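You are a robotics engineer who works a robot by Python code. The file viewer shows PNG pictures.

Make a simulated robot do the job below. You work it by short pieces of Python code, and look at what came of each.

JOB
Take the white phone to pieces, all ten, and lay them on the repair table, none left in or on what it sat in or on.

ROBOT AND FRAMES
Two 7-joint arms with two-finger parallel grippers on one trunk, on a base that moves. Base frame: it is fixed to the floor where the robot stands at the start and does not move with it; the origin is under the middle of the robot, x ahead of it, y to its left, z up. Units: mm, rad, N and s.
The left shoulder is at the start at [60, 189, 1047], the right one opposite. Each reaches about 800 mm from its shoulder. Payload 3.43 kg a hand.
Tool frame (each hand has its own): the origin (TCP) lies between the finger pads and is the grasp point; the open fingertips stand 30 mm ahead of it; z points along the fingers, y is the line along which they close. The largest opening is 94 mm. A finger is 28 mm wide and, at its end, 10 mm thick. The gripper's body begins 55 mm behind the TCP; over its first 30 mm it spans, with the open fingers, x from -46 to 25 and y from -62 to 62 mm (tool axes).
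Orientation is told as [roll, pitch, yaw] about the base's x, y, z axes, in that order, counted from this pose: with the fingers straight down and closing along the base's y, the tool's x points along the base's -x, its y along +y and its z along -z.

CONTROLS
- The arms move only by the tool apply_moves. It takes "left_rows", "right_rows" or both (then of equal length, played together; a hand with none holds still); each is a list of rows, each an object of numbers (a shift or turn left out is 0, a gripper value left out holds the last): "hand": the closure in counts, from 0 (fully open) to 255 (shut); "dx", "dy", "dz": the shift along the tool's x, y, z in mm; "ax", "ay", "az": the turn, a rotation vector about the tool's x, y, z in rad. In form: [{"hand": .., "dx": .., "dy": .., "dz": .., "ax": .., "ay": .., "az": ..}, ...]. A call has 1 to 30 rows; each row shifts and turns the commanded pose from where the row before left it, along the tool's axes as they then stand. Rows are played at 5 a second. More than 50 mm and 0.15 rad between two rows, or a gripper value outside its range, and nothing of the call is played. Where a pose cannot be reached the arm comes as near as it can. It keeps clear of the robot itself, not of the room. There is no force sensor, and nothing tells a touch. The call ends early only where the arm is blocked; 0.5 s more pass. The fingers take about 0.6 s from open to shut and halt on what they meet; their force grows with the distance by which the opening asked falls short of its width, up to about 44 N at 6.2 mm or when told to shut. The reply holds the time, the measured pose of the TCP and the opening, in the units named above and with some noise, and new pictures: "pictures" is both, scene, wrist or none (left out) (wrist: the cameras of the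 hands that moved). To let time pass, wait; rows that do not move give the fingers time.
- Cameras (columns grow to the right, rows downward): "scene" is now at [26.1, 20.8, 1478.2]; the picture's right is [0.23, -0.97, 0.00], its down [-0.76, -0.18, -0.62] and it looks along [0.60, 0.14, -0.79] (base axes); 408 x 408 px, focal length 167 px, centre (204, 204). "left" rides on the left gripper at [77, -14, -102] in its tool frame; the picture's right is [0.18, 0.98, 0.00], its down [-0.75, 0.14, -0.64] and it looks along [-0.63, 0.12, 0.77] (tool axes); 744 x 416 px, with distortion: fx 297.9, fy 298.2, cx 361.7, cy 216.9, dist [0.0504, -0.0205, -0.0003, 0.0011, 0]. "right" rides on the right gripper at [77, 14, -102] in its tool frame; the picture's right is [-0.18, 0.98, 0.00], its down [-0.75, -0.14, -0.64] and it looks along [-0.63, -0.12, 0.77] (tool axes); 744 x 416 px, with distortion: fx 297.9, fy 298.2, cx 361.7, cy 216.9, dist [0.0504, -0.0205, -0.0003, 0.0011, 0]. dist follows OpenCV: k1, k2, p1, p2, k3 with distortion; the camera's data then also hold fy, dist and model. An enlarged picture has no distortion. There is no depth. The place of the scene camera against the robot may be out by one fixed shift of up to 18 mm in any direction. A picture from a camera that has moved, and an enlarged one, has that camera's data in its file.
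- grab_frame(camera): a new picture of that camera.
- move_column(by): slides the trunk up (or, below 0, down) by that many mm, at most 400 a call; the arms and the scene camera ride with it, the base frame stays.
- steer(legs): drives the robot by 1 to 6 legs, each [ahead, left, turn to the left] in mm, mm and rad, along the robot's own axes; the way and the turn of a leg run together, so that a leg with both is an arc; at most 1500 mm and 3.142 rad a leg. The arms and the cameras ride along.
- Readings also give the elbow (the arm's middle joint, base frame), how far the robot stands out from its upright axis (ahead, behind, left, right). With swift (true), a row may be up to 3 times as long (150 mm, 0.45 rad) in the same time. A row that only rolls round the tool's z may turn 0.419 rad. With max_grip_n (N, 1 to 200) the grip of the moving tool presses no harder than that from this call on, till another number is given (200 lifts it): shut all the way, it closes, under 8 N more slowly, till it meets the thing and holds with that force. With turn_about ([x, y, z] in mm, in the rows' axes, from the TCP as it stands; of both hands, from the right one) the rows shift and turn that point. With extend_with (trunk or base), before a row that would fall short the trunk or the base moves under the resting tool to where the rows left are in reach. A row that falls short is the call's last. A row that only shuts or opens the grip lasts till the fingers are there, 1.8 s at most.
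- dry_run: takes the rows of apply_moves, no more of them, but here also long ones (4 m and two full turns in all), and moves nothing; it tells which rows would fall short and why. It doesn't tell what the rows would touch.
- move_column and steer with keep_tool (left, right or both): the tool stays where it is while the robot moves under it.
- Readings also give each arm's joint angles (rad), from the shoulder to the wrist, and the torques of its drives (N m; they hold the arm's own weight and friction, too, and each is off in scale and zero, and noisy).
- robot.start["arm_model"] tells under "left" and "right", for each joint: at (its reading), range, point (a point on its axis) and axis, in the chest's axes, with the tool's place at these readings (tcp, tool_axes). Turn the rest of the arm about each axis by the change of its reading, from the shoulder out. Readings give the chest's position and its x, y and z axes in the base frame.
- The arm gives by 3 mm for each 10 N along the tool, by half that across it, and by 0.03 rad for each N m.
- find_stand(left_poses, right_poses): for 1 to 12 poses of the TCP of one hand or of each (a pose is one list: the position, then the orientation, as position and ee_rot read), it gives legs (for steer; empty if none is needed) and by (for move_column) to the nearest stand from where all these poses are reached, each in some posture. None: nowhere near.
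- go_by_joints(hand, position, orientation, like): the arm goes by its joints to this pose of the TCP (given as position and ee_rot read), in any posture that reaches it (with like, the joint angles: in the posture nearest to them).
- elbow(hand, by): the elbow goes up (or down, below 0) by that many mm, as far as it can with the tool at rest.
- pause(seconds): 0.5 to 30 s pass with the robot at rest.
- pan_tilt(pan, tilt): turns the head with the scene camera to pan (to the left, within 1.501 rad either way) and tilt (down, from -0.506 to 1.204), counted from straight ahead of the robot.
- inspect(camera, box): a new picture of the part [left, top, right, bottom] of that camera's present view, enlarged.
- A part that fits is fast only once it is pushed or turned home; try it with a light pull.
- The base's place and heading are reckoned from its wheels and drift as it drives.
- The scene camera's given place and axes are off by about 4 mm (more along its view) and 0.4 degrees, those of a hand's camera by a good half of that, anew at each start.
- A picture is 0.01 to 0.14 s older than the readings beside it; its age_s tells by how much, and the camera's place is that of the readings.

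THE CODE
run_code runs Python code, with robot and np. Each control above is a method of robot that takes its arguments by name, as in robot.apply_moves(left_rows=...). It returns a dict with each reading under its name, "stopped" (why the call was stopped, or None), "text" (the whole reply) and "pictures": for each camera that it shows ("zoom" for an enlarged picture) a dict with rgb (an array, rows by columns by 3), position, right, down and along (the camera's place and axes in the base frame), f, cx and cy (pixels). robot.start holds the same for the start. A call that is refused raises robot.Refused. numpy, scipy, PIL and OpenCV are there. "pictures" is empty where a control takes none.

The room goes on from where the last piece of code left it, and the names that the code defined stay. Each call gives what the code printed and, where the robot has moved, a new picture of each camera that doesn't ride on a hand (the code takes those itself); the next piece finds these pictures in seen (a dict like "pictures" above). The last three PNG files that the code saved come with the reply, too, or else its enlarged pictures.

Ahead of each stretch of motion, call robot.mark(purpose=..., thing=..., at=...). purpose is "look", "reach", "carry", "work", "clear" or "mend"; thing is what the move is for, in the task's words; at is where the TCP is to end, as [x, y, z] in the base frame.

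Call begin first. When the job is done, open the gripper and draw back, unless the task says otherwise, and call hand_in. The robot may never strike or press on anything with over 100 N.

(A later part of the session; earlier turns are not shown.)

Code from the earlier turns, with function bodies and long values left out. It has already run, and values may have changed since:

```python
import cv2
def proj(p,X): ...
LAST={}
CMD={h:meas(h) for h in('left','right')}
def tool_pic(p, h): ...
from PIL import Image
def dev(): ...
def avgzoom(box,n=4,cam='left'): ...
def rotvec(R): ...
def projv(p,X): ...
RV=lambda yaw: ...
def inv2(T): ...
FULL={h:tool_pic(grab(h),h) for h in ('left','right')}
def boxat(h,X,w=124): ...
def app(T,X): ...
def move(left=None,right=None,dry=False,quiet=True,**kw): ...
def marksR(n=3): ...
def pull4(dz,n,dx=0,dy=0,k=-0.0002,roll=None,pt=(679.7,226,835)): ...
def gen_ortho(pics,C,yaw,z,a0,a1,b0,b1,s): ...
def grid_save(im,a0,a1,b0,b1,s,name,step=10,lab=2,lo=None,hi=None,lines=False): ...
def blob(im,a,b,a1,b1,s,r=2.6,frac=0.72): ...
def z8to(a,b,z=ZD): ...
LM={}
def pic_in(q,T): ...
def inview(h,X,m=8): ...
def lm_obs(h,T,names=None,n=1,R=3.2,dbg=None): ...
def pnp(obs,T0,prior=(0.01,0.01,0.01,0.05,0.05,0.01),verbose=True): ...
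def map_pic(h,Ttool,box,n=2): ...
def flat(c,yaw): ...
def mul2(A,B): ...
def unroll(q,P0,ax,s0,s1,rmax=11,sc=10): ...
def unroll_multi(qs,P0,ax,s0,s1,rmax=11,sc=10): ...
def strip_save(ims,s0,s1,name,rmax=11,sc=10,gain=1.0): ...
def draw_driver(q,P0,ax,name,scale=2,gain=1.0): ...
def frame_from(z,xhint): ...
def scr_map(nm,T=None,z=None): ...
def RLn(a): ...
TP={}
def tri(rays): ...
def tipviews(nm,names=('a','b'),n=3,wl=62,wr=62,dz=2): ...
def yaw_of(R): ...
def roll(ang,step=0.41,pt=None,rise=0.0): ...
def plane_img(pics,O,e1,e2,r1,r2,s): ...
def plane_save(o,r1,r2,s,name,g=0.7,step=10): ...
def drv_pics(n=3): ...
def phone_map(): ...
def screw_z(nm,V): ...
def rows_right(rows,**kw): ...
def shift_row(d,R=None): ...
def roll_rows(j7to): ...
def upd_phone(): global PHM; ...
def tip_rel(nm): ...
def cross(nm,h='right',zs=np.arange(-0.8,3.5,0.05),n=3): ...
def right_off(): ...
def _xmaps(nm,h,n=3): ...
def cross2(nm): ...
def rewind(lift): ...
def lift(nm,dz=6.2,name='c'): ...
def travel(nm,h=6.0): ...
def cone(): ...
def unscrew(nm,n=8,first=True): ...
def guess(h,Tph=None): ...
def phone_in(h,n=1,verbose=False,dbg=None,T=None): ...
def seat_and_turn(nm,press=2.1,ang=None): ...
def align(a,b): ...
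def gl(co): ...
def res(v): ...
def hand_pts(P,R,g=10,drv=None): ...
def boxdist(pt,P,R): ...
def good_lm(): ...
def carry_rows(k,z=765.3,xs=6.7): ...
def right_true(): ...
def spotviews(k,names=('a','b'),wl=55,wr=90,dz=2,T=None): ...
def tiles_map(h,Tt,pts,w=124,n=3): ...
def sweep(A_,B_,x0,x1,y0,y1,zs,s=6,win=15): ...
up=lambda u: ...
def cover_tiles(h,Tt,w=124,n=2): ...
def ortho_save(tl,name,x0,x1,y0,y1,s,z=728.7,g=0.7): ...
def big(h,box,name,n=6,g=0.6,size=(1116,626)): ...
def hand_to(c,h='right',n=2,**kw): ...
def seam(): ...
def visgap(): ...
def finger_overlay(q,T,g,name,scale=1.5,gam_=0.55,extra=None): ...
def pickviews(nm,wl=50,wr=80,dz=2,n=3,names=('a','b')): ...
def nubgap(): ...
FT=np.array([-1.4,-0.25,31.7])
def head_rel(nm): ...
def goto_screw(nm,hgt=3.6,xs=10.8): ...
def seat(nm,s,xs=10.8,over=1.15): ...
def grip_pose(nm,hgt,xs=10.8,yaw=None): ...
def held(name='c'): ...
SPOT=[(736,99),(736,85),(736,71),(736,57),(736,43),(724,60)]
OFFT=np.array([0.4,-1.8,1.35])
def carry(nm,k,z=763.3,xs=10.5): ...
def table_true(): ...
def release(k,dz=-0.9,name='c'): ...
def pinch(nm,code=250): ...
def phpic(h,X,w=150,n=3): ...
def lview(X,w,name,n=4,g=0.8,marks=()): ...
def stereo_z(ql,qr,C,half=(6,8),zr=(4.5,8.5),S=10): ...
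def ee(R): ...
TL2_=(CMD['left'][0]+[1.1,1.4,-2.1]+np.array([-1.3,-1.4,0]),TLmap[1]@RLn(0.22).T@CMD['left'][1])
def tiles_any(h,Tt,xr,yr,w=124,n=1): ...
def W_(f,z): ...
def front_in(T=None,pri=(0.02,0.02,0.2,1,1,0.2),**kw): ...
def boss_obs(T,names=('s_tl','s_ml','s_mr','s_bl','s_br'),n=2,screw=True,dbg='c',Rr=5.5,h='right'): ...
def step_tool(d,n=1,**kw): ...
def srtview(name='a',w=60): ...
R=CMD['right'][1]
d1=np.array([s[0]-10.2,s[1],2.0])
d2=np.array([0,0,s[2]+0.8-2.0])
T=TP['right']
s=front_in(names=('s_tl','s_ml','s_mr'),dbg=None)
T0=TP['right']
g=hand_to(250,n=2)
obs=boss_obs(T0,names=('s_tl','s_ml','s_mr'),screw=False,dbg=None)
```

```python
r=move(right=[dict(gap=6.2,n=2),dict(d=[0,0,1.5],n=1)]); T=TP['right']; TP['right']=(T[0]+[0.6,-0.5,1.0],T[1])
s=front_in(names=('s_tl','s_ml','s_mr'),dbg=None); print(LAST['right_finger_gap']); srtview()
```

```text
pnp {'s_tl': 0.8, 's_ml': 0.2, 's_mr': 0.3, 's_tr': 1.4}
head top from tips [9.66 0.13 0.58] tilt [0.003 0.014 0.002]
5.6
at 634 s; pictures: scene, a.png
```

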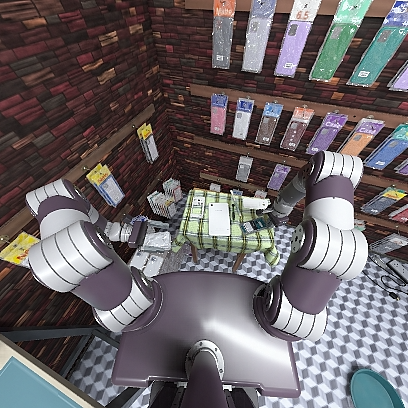

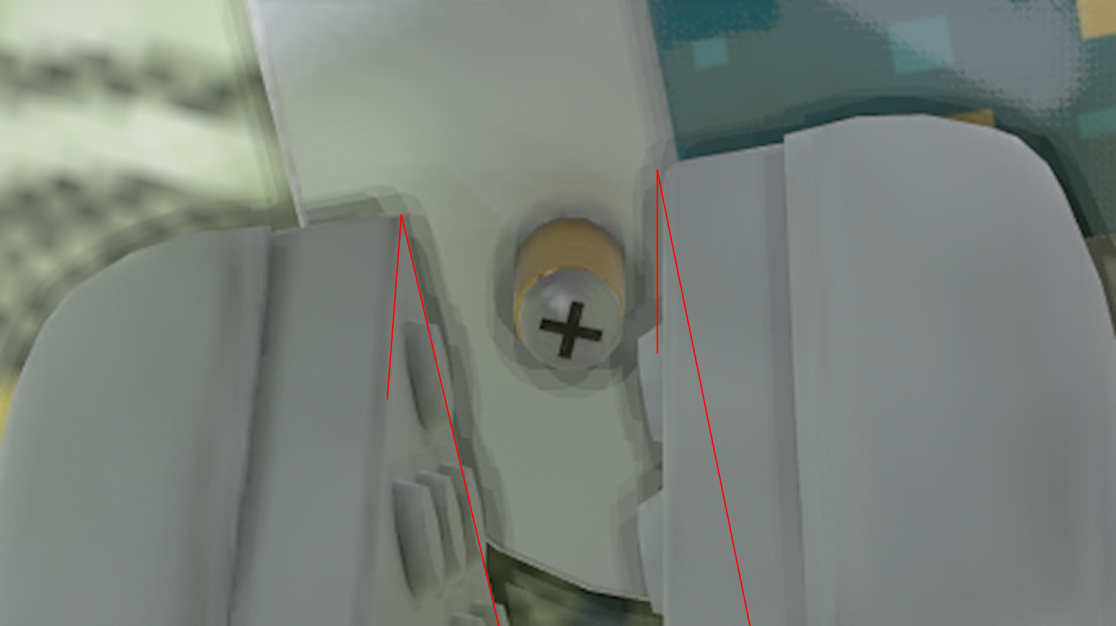

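```python
step_tool([0,0,0.7]); s=front_in(names=('s_tl','s_ml','s_mr'),dbg=None,n=3); srtview()
```

```text
pnp {'s_tl': 0.9, 's_ml': 0.3, 's_mr': 0.2, 's_tr': 1.4}
head top from tips [ 9.5   0.32 -0.32] tilt [0.004 0.015 0.002]
at 634 s; pictures: scene, a.png
```

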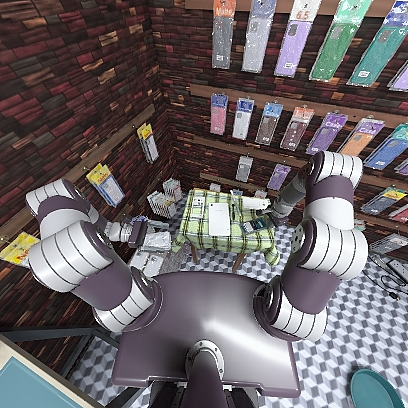

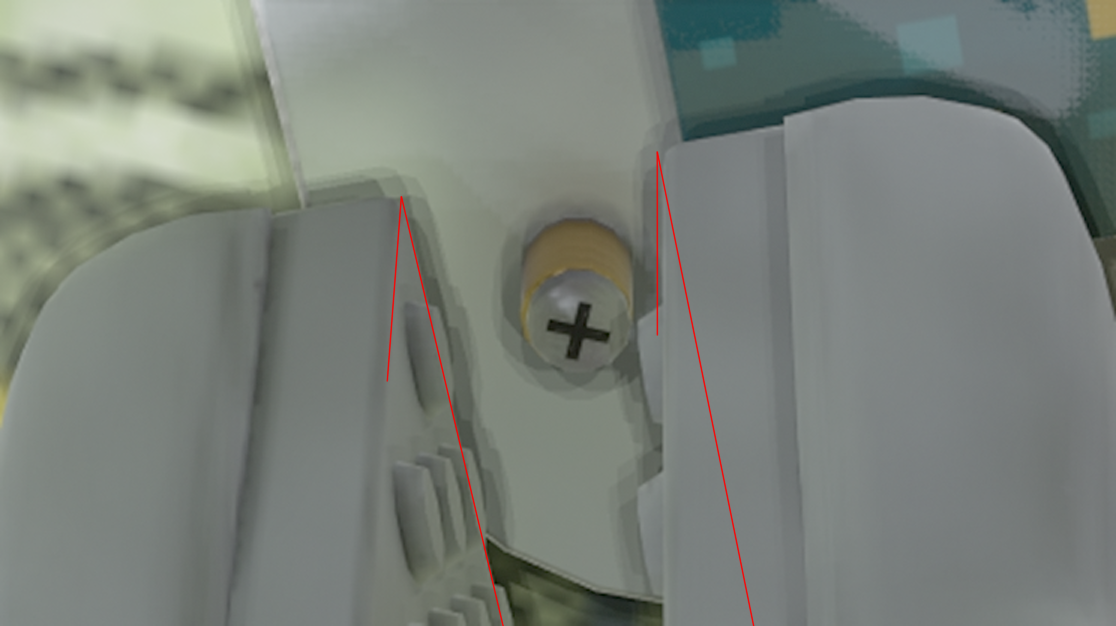

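```python
T0=TP['right']; g=hand_to(250,n=2); print(g,nubgap())
obs=boss_obs(T0,names=('s_tl','s_ml','s_mr'),screw=False,dbg=None)
for nm,X,q,uv in obs: print(nm,np.round((uv-projv(q,app(T0,X)))/q['f']*150,2))
srtview()
```

```text
1.8 1.36
s_tl [-0.06 -0.17]
s_ml [-0.02 -0.22]
s_mr [ 0.06 -0.11]
at 636 s; pictures: scene, a.png
```

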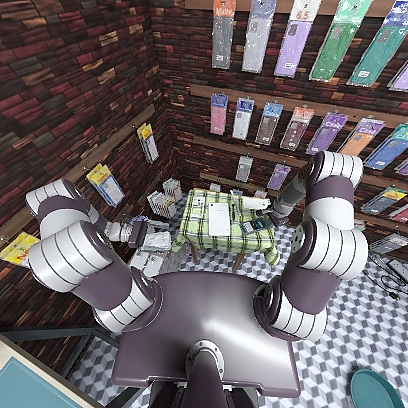

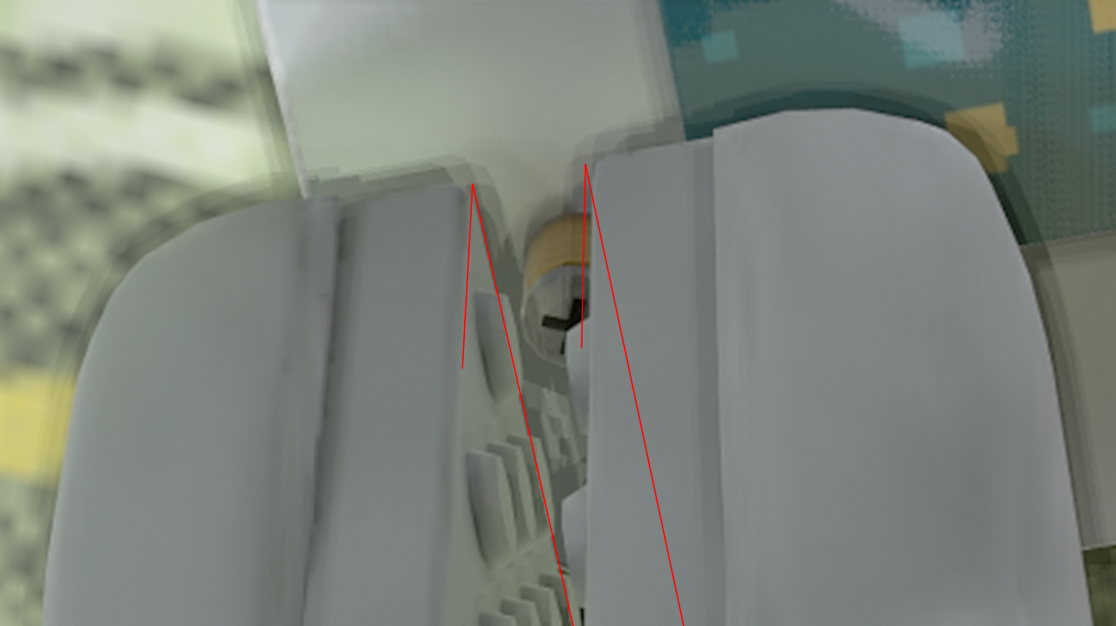

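```python
R=CMD['right'][1]; move(right=[dict(d=[0,0,0.9],n=1),dict(d=[0,0,1.0],n=1),dict(d=[0,0,1.2],n=1)]); T=TP['right']; TP['right']=(T[0]+[0,0,3.0],T[1])
print(LAST['right_finger_gap'],nubgap())
T=pnp(boss_obs(TP['right'],names=('s_tl','s_ml','s_mr'),screw=False,dbg=None),TP['right'],prior=(0.02,0.02,0.3,2,2,0.3)); TP['right']=T; print(np.round(app(T,np.r_[LM['s_tr'],5.9])-FT,2))
srtview()
```

```text
1.8 1.36
pnp {'s_tl': 0.4, 's_ml': 0.4, 's_mr': 0.2}
[9.07 0.78 2.34]
at 637 s; pictures: scene, a.png
```

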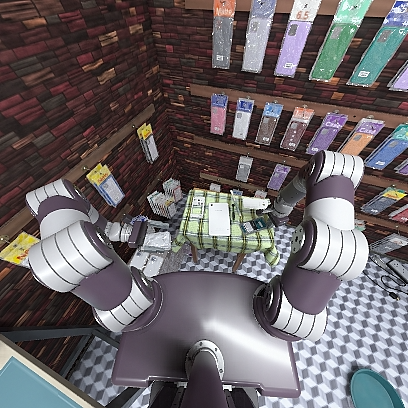

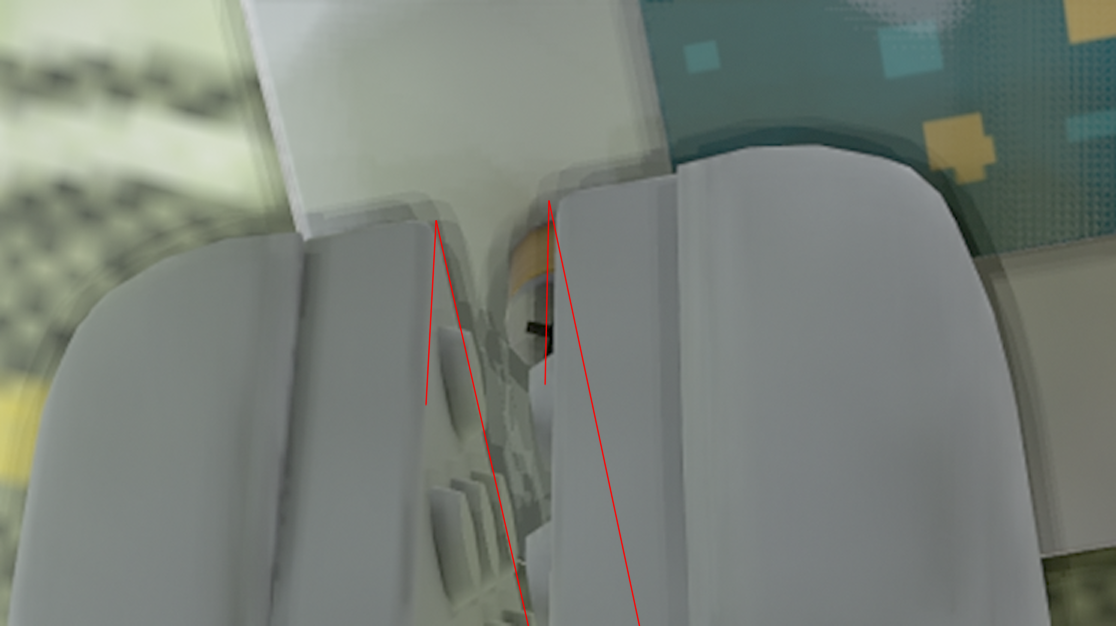

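```python
robot.mark(purpose='mend',thing='screw tr: pinch its head just above the boss',at=[float(v) for v in CMD['right'][0]-[0,0,3]])
R=CMD['right'][1]; d=np.array([-0.6,0.55,2.1])
move(right=[dict(gap=7.0,n=2),dict(d=R@d,n=1)]); T=TP['right']; TP['right']=(T[0]-d,T[1])
for i in range(3): s=front_in(names=('s_tl','s_ml','s_mr'),dbg=None,n=3)
print(LAST['right_finger_gap']); srtview()
```

```text
pnp {'s_tl': 0.5, 's_ml': 0.6, 's_mr': 0.5, 's_tr': 0.3}
head top from tips [10.77 -0.08  0.95] tilt [0.006 0.014 0.003]
pnp {'s_tl': 0.3, 's_ml': 0.4, 's_mr': 0.3, 's_tr': 0.2}
head top from tips [10.76 -0.08  0.93] tilt [0.006 0.015 0.003]
pnp {'s_tl': 0.4, 's_ml': 0.6, 's_mr': 0.5, 's_tr': 0.3}
head top from tips [10.77 -0.09  0.98] tilt [0.005 0.013 0.003]
7.7
at 638 s; pictures: scene, a.png
```

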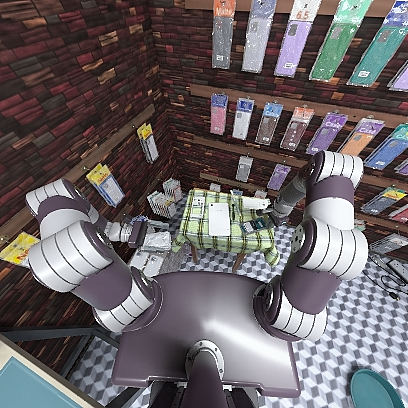

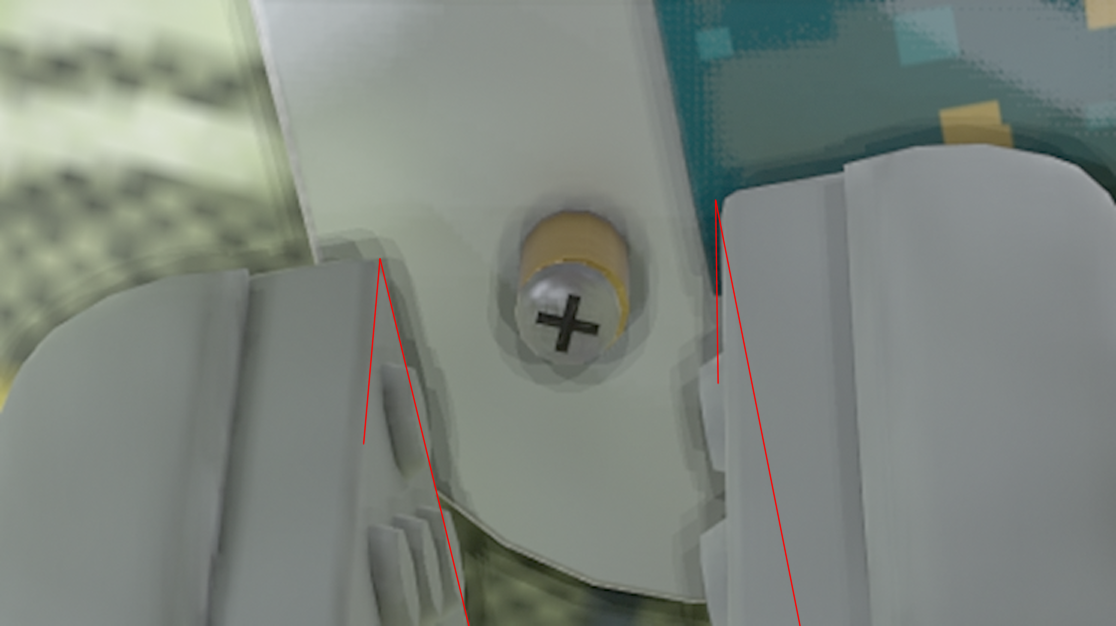

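```python
def sub_peak(sc):
    k=np.unravel_index(np.argmax(sc),sc.shape); out=[]
    for ax in (0,1):
        a=list(k); b=list(k); a[ax]-=1; b[ax]+=1; m,c_,p_=sc[tuple(a)],sc[k],sc[tuple(b)]; out.append(k[ax]+0.5*(m-p_)/(m-2*c_+p_+1e-9))
    return np.array(out),sc[k]
def boss_obs2(T,names=('s_tl','s_ml','s_mr','s_tr'),n=3,Rr=5.5,h='right',dbg=None):
    obs=[]; S=24; vis=[]
    for nm in names:
        X=np.r_[LM[nm],5.2]; uvf=proj(FULL[h],app(T,X))
        if not(4<uvf[0]<740 and 4<uvf[1]<300): continue
        im,p_=avgzoom(boxat(h,app(T,X),w=70),n,h); q=tool_pic(p_,h); q['rgb']=im; qp=pic_in(q,T)
        o=gen_ortho([qp],LM[nm],0,5.2,-Rr,Rr,-Rr,Rr,S); gold=np.clip(((o[...,0]-o[...,2])/(o.sum(2)+10)-0.01)/0.09,0,1).astype(np.float32)
        v=X-qp['position']; k_=(5.2-qp['position'][2])/(2.3-qp['position'][2]); w=v[:2]*(k_-1)
        gg=(np.arange(217)-108)/S; A,B=np.meshgrid(-gg,-gg,indexing='ij'); t0=(A*w[0]+B*w[1])/(w@w); t=np.clip(t0,0,1); rr=np.hypot(A-t*w[0],B-t*w[1])
        ker=np.exp(-((rr-1.45)/0.16)**2)*(1.45-rr)
        if nm=='s_tr': ker=ker*(t0>0.45)
        ker=np.where(ker>0,ker/ker[ker>0].sum(),-ker/ker[ker<0].sum())
        sc=cv2.filter2D(gold,-1,ker.astype(np.float32),borderType=cv2.BORDER_CONSTANT); sc[:30]=sc[-30:]=-1; sc[:,:30]=sc[:,-30:]=-1
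        k,val=sub_peak(sc); off=Rr-(k+.5)/S
        if val<0.3: print(nm,'weak',val); continue
        obs.append((nm,X,q,projv(q,app(T,X+np.r_[off,0]))))
        v_=np.ascontiguousarray(np.clip(255*(np.clip(o,0,255)/255)**0.6,0,255).astype(np.uint8))
        for ww in (0*w,w): cv2.circle(v_,(int(k[1]-ww[1]*S),int(k[0]-ww[0]*S)),int(1.45*S),(255,0,0),1)
        vis.append(v_)
    if dbg: Image.fromarray(np.hstack(vis)).save(dbg+'.png')
    return obs
def front2(pri=(0.02,0.02,0.2,1,1,0.2),**kw):
    T0=TP['right']; T=pnp(boss_obs2(T0,**kw),T0,prior=pri,verbose=False); T=pnp(boss_obs2(T,**kw),T,prior=pri,verbose=True); TP['right']=T
    s=app(T,np.r_[LM['s_tr'],5.9])-FT; print('boss-only: point 5.9 from tips',np.round(s,2),'tilt',np.round(rotvec(T[1].T@RV(0).T),4)); return s
# the old estimator, corrected for the screw's shift
T0=TP['right']; obs=boss_obs(T0,names=('s_tl','s_ml','s_mr'),dbg=None,n=4); nm,X,q,uv=obs[-1]; obs[-1]=(nm,X+[-0.03,-0.19,0],q,uv)
T=pnp(obs,T0,prior=(0.02,0.02,0.2,1,1,0.2)); print('old scale',np.round(app(T,X)-FT,2))
for i in range(3): s=front2(dbg='c')
```

```text
pnp {'s_tl': 0.8, 's_ml': 0.2, 's_mr': 0.3, 's_tr': 1.5}
old scale [10.73 -0.04  1.  ]
pnp {'s_tl': 0.8, 's_ml': 0.3, 's_mr': 0.1, 's_tr': 0.8}
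boss-only: point 5.9 from tips [10.73 -0.06  1.12] tilt [0.003 0.013 0.002]
pnp {'s_tl': 0.8, 's_ml': 0.3, 's_mr': 0.1, 's_tr': 0.8}
boss-only: point 5.9 from tips [10.73 -0.06  1.12] tilt [0.003 0.013 0.003]
pnp {'s_tl': 0.8, 's_ml': 0.3, 's_mr': 0.1, 's_tr': 0.8}
boss-only: point 5.9 from tips [10.73 -0.06  1.12] tilt [0.003 0.013 0.003]
at 638 s; pictures: c.png
```

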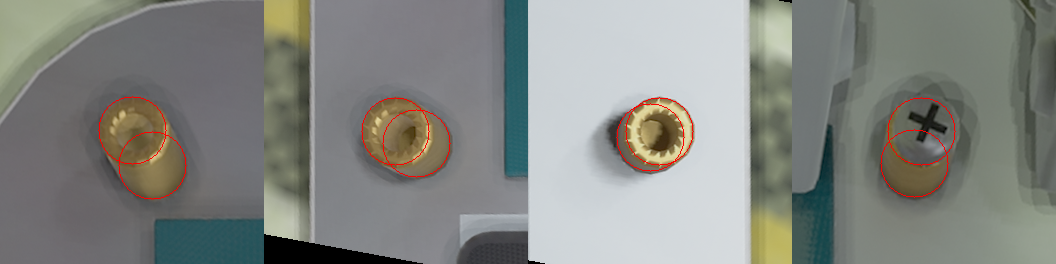

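```python
step_tool([0,0,1.5]); s=front2()
```

```text
pnp {'s_tl': 0.9, 's_ml': 0.3, 's_mr': 0.1, 's_tr': 0.9}
boss-only: point 5.9 from tips [10.46  0.24 -0.61] tilt [0.003 0.014 0.003]
at 638 s; pictures: scene, 9523_zoom.png, 9524_zoom.png, 9525_zoom.png
```

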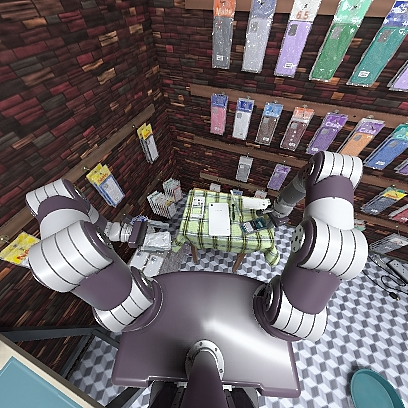

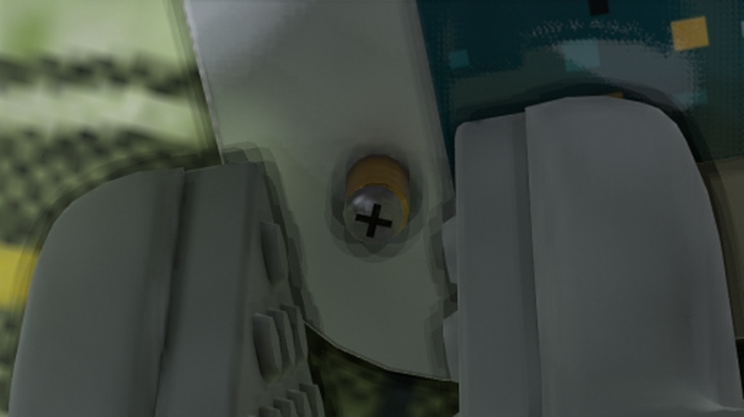

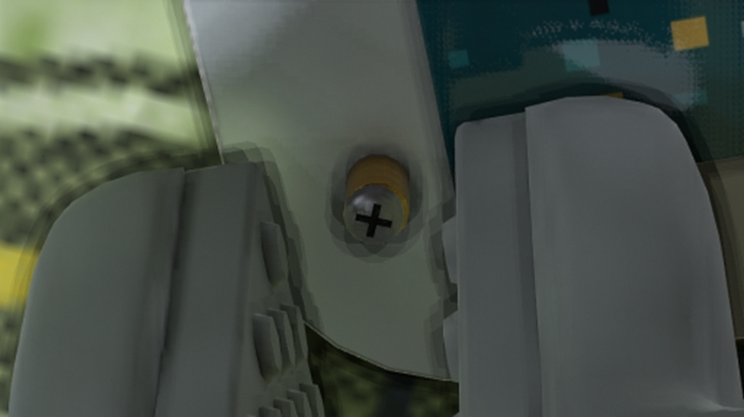

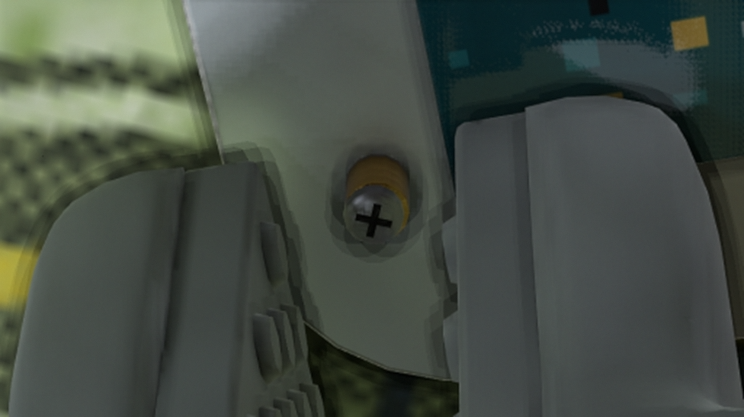

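```python
T0=TP['right']; g=hand_to(250,n=2); print(g,nubgap())
obs=boss_obs2(T0,names=('s_tl','s_ml','s_mr'))
for nm,X,q,uv in obs: print(nm,np.round((uv-projv(q,app(T0,X)))/q['f']*150,2))
srtview()
```

```text
1.2 0.72
s_tl [-0.97 -0.04]
s_ml [-1.12  0.07]
s_mr [-0.89  0.01]
at 640 s; pictures: scene, a.png
```

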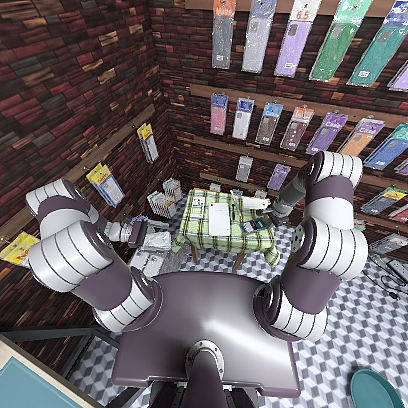

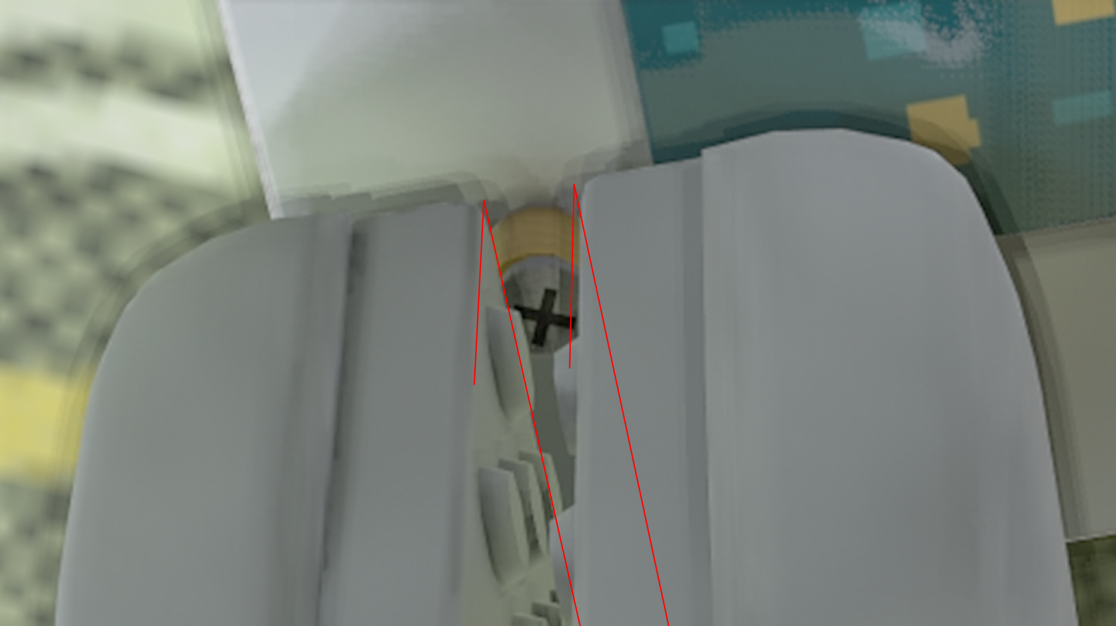

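```python
for i in range(2): s=front2(dbg='c')
s=front2(names=('s_tl','s_ml','s_mr'),pri=(0.02,0.02,0.1,3,3,0.1))
print(T0[0],TP['right'][0],LAST['right_joint torques'],dev())
q=phpic('right',np.r_[LM['s_tr'],5.5],w=30,n=8); Image.fromarray(np.clip(255*(q['rgb']/255)**0.55,0,255).astype(np.uint8)).resize((1116,626),Image.BICUBIC).save('a.png')
# left camera's far view
Xm=app(mul2(right_true(),TP['right']),np.r_[LM['s_tr'],5.5]); ql=map_pic('left',TL2_,boxat('left',app(inv2(TL2_),Xm),w=50),6); Image.fromarray(np.clip(255*(ql['rgb']/255)**0.7,0,255).astype(np.uint8)).resize((1116,626),Image.BICUBIC).save('b.png')
```

```text
pnp {'s_tl': 0.9, 's_ml': 0.3, 's_mr': 0.2, 's_tr': 1.1}
boss-only: point 5.9 from tips [10.51 -0.52 -0.04] tilt [-0.001  0.013  0.003]
pnp {'s_tl': 0.9, 's_ml': 0.3, 's_mr': 0.2, 's_tr': 1.2}
boss-only: point 5.9 from tips [10.51 -0.52 -0.05] tilt [-0.001  0.013  0.003]
pnp {'s_tl': 0.5, 's_ml': 0.4, 's_mr': 0.3}
boss-only: point 5.9 from tips [10.54 -0.55 -0.12] tilt [0.    0.012 0.003]
[65.204 27.196 37.826] [65.268 26.477 38.18 ] [-0.06, -12.32, -8.05, -2.37, -0.01, 0.02, 0.0] {'left': array([-0.79, -4.23, -1.3 ]), 'right': array([-2.78, -4.17,  2.18])}
at 640 s; pictures: c.png, a.png, b.png
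```

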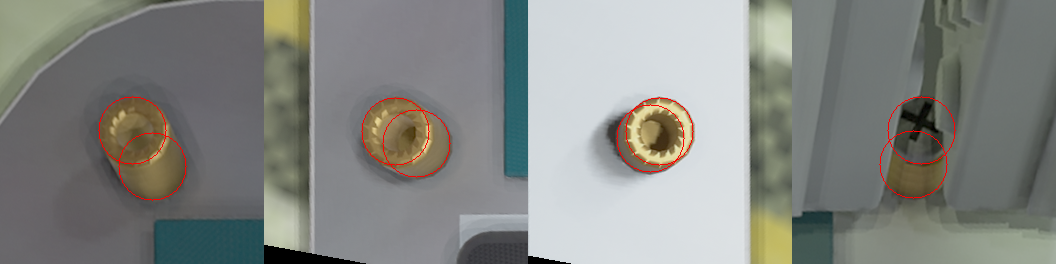

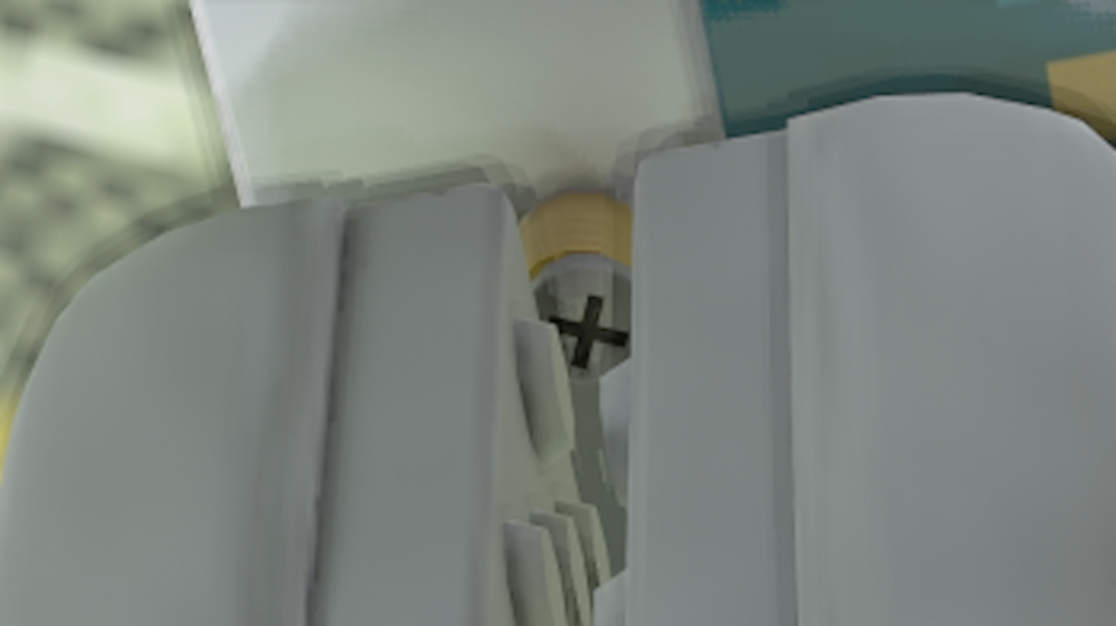

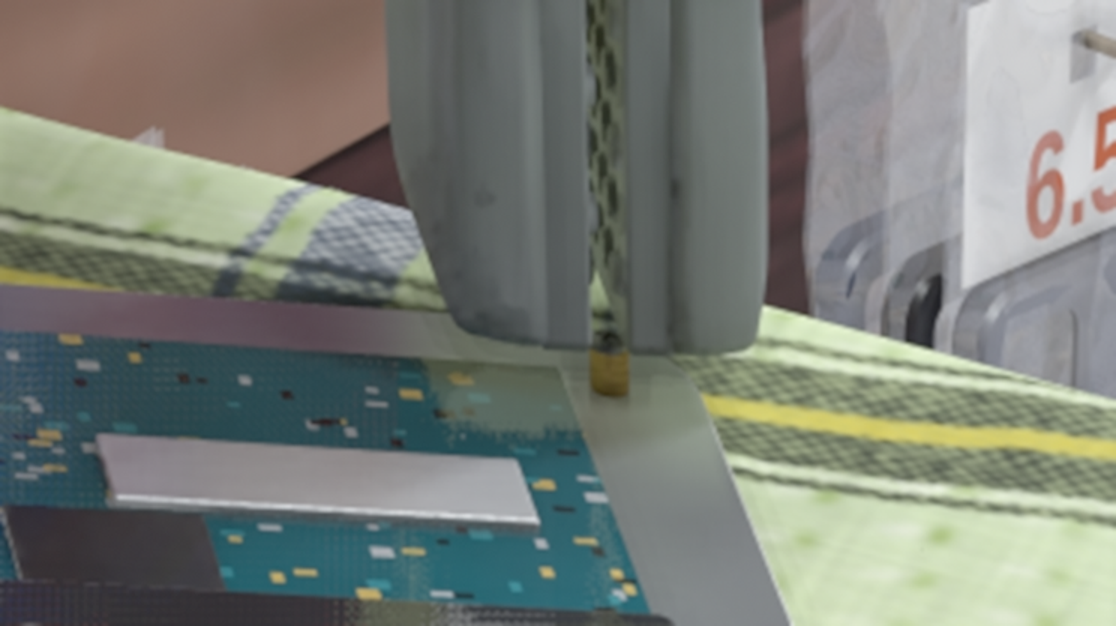

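```python
g=hand_to(239,n=2); print(g,nubgap()); s=front2(dbg=None); srtview()
```

```text
6.6 6.08
pnp {'s_tl': 0.8, 's_ml': 0.3, 's_mr': 0.1, 's_tr': 0.8}
boss-only: point 5.9 from tips [10.27 -0.47 -0.15] tilt [0.004 0.012 0.004]
at 641 s; pictures: scene, a.png
```

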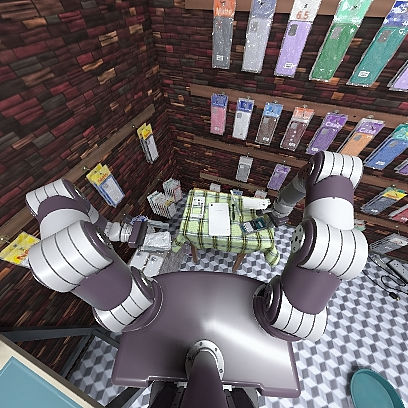

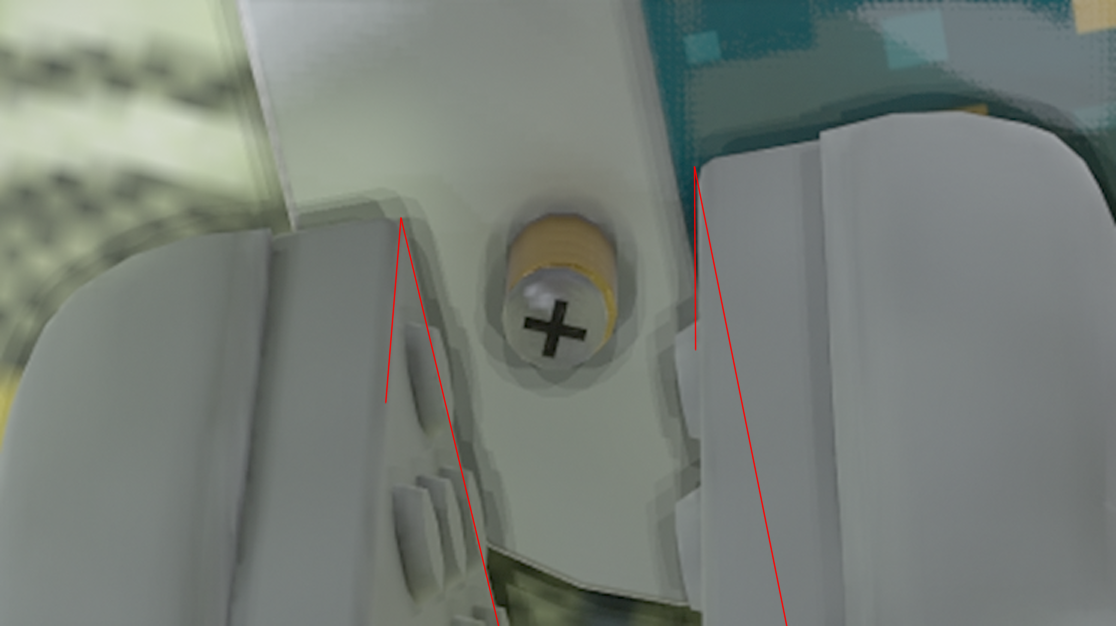

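```python
step_tool([0,-0.55,0.45]); s=front2(dbg=None); srtview()
```

```text
pnp {'s_tl': 0.9, 's_ml': 0.3, 's_mr': 0.1, 's_tr': 1.0}
boss-only: point 5.9 from tips [10.32  0.18 -0.93] tilt [0.005 0.012 0.004]
at 641 s; pictures: scene, a.png
```

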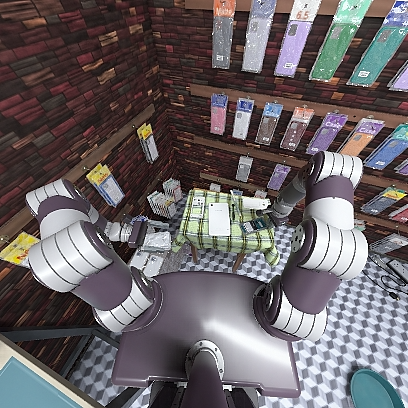

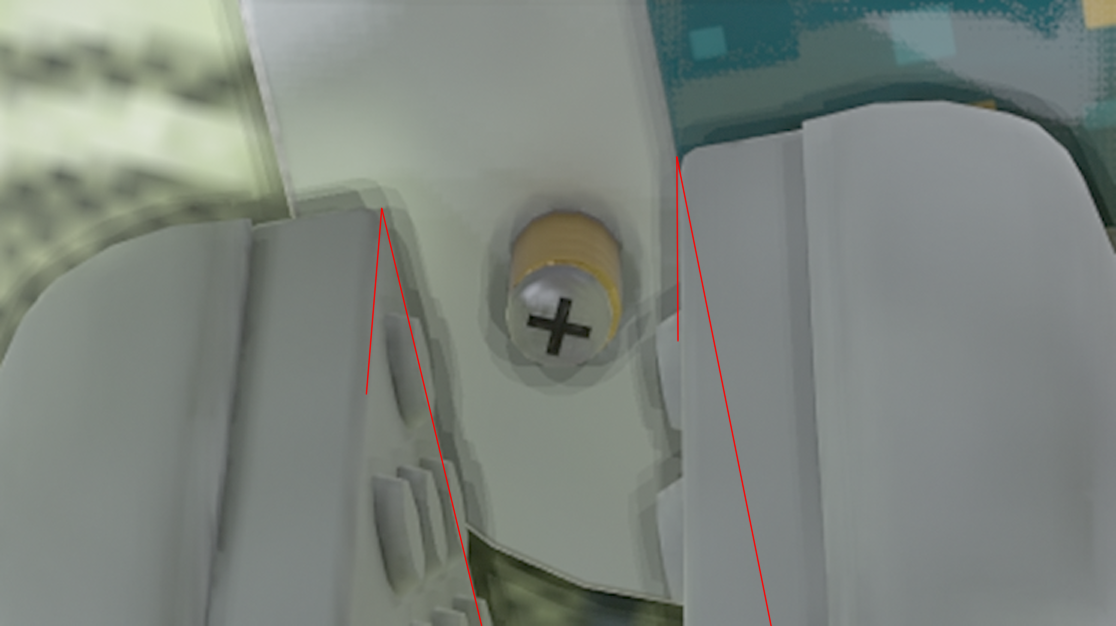

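```python
T0=TP['right']; g=hand_to(249,n=2); print(g,nubgap()); s=front2(dbg=None); srtview()
```

```text
2.3 1.92
pnp {'s_tl': 0.7, 's_ml': 0.4, 's_mr': 0.1, 's_tr': 0.5}
boss-only: point 5.9 from tips [ 9.89  0.24 -0.83] tilt [-0.001  0.01   0.007]
at 643 s; pictures: scene, a.png
```

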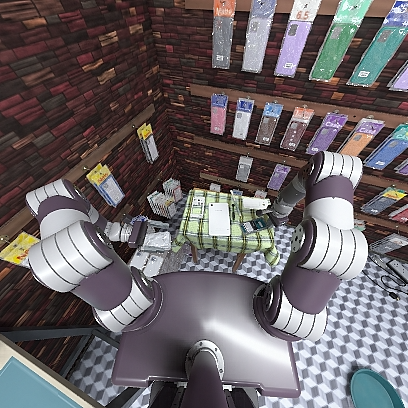

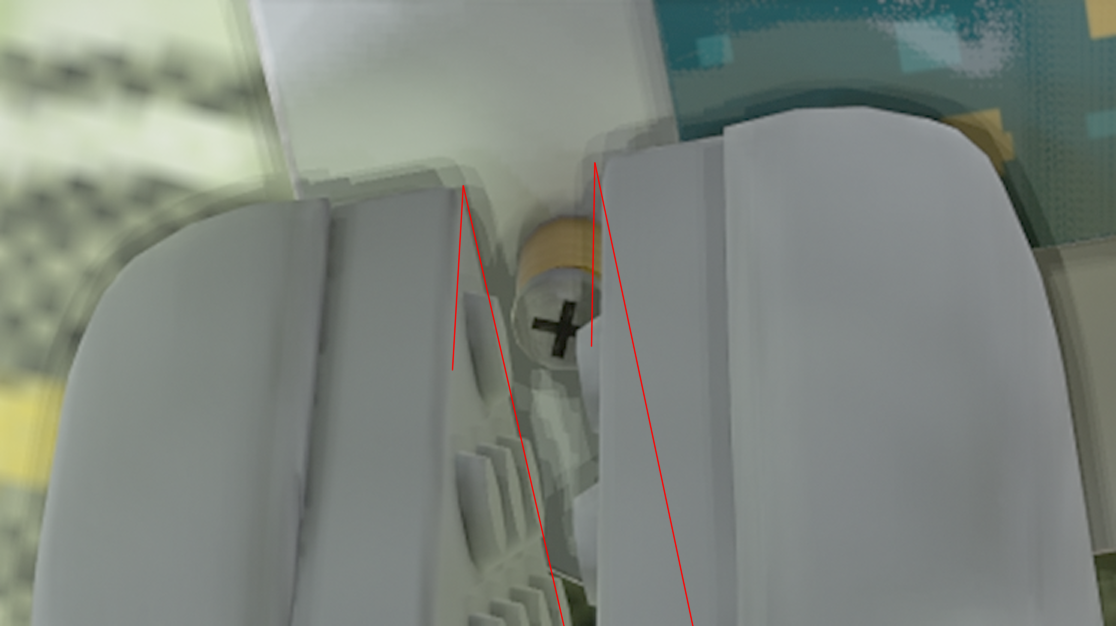

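```python
robot.mark(purpose='work',thing='screw tr: lift it out of its boss',at=[float(v) for v in CMD['right'][0]+[0,0,7]])
move(right=[dict(d=[0,0,1.0],n=1),dict(d=[0,0,1.5],n=1)]); T=TP['right']; TP['right']=(T[0]+[0,0,2.0],T[1])
print(LAST['right_finger_gap'],nubgap()); s=front2(names=('s_tl','s_ml','s_mr'),pri=(0.02,0.02,0.1,3,3,0.1)); srtview()
Xm=app(mul2(right_true(),TP['right']),np.r_[LM['s_tr'],5.5]); ql=map_pic('left',TL2_,boxat('left',app(inv2(TL2_),Xm),w=40),8); Image.fromarray(np.clip(255*(ql['rgb']/255)**0.7,0,255).astype(np.uint8)).resize((1116,626),Image.BICUBIC).save('b.png')
```

```text
2.3 1.92
pnp {'s_tl': 0.5, 's_ml': 0.5, 's_mr': 0.3}
boss-only: point 5.9 from tips [10.59  0.19  1.06] tilt [-0.     0.011  0.003]
at 643 s; pictures: scene, a.png, b.png
```

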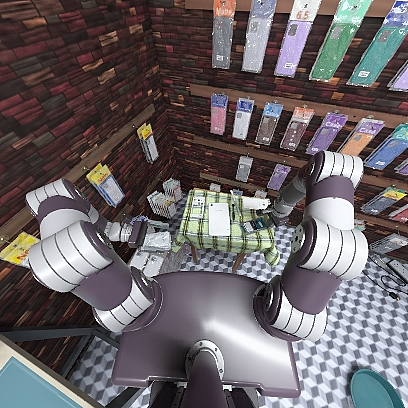

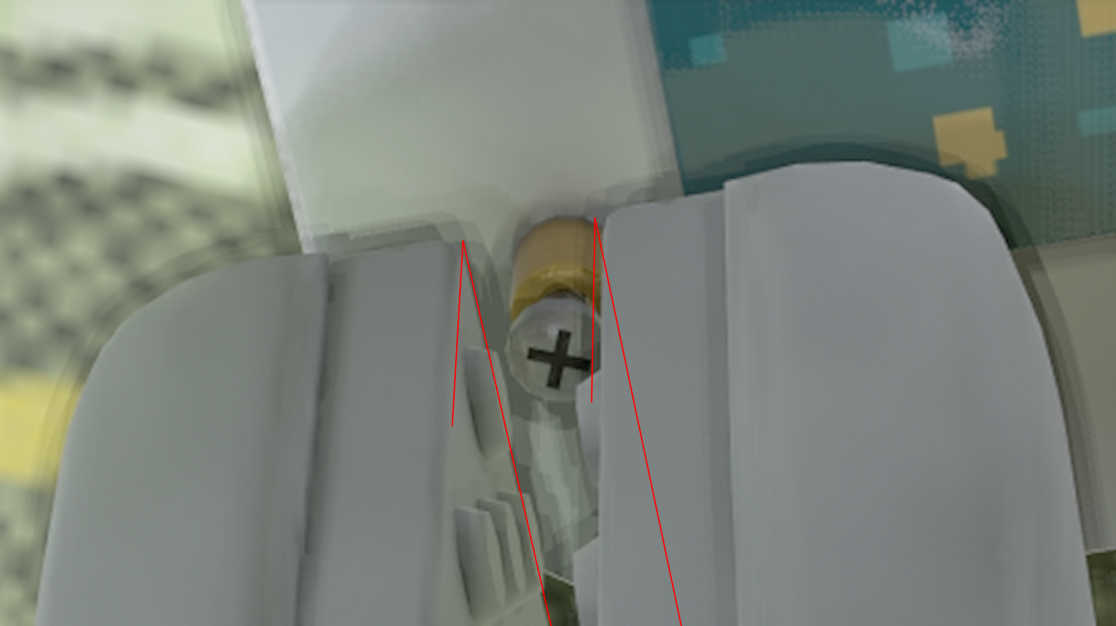

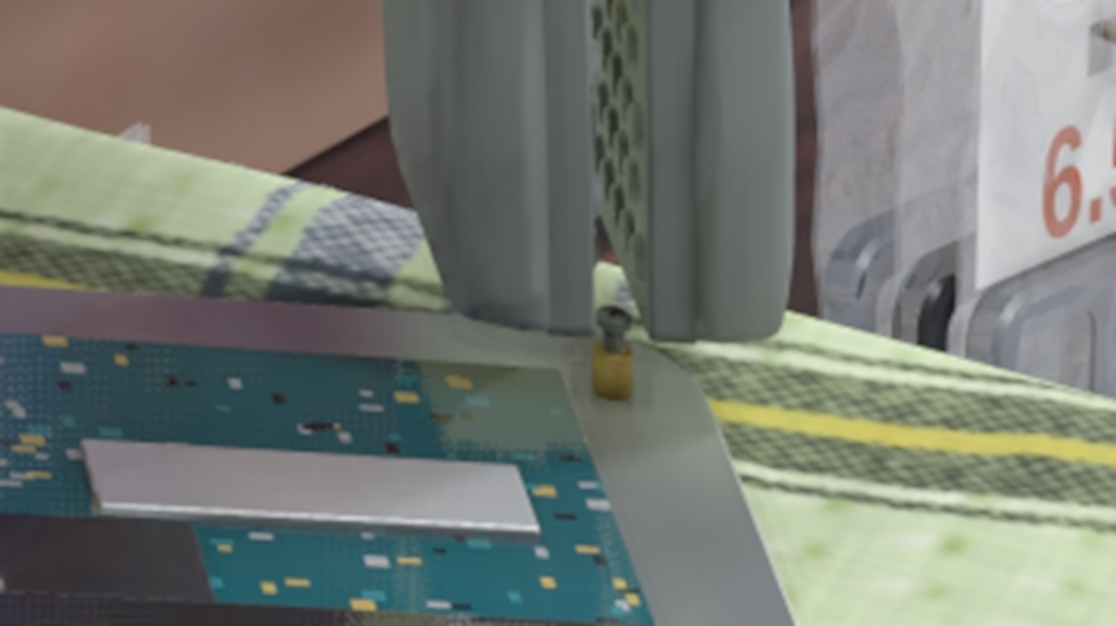

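```python
print(CMD['right'][0])
move(right=[dict(d=[0,0,2.5],n=1),dict(d=[0,0,4],n=1)]); T=TP['right']; TP['right']=(T[0]+[0,0,6.5],T[1])
print(LAST['right_finger_gap']); s=front2(names=('s_tl','s_ml','s_mr'),pri=(0.02,0.02,0.1,3,3,0.1)); srtview()
PHF3=mul2(right_true(),TP['right']); print(PHF3[0],rotvec(PHF3[1]))
tr=tiles_any('right',right_true(),(660,800),(-40,130),n=2); ortho_save(tr,'b',680,790,-20,110,8,z=729.5)
```

```text
[655.571   2.776 767.966]
2.3
pnp {'s_tl': 0.5, 's_ml': 0.5, 's_mr': 0.3}
boss-only: point 5.9 from tips [10.77  0.56  7.8 ] tilt [0.    0.012 0.004]
[657.557  72.556 729.493] [-0.009 -0.002 -1.21 ]
at 645 s; pictures: scene, a.png, b.png
```

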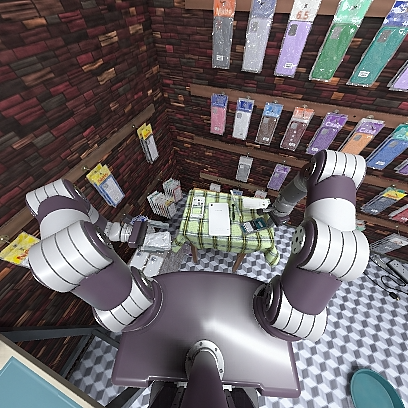

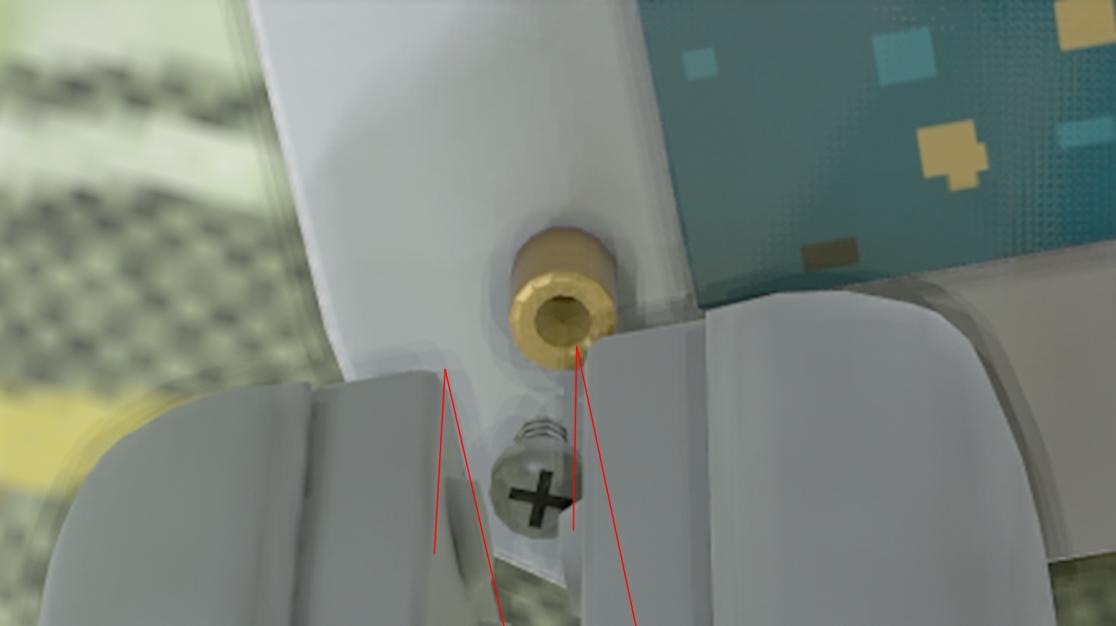

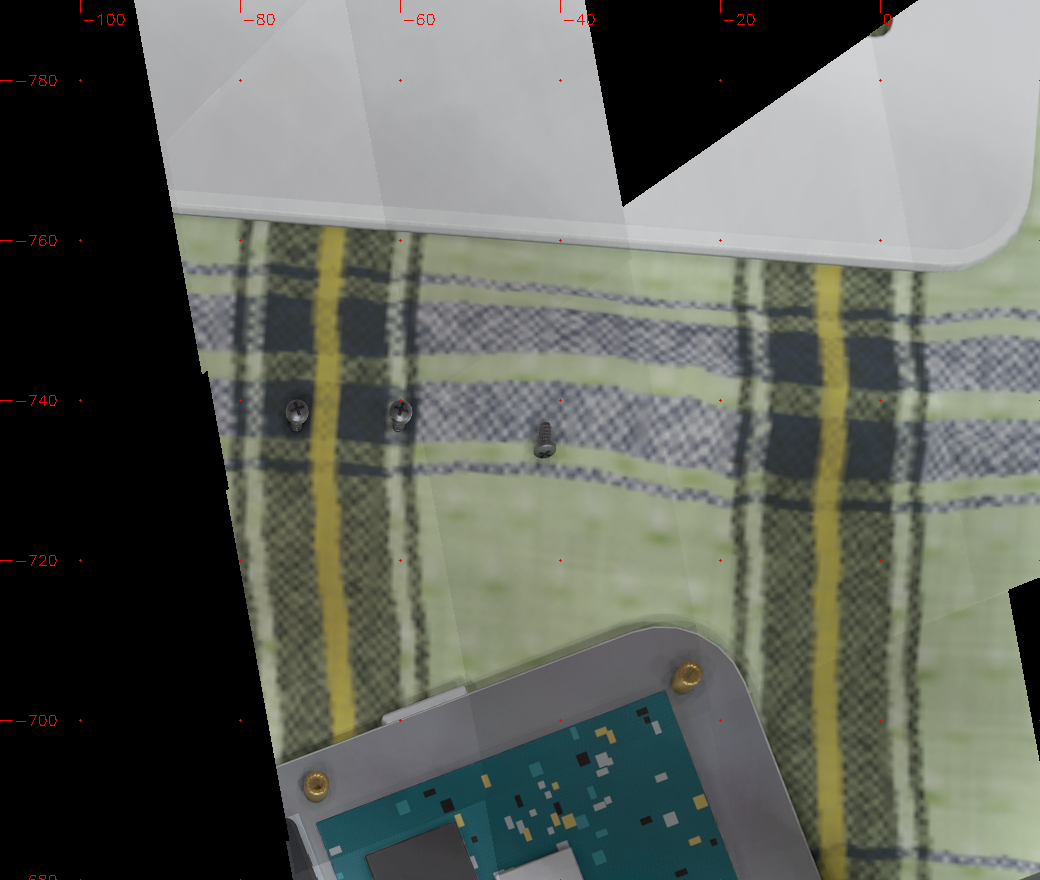

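```python
SPOT[5]=(736,31); P,R=CMD['right']; Rn=RV(-1.589); Pn=np.r_[np.array(SPOT[5])-(Rn@np.array([10.0,0,0]))[:2]-OFFT[:2],764.5]
robot.mark(purpose='carry',thing='screw tr',at=[float(v) for v in Pn-[0,0,0.8]])
a=P+(Pn-P)*0.12; a[2]=P[2]+1.5; b=P+(Pn-P)*0.9; b[2]=P[2]-1
r=move(right=[dict(p=a,n=1),dict(p=b,R=Rn,step=20),dict(p=Pn+[0,0,3.5],n=1),dict(p=Pn,n=1)]); print(LAST['right_finger_gap'],dev())
T=table_true(); S_=np.r_[SPOT[5],732]
q=map_pic('right',T,boxat('right',app(inv2(T),S_),w=110),3); finger_overlay(q,inv2(T),LAST['right_finger_gap']+1.4,'a',gam_=0.7)
ql=map_pic('left',TL2_,boxat('left',app(inv2(TL2_),S_-[2,3,0]),w=50),8); Image.fromarray(np.clip(255*(ql['rgb']/255)**0.7,0,255).astype(np.uint8)).resize((1116,626),Image.BICUBIC).save('b.png')
```

```text
2.3 {'left': array([-0.89, -4.23, -1.3 ]), 'right': array([-4.02, -3.6 , -0.1 ])}
at 646 s; pictures: scene, a.png, b.png
```

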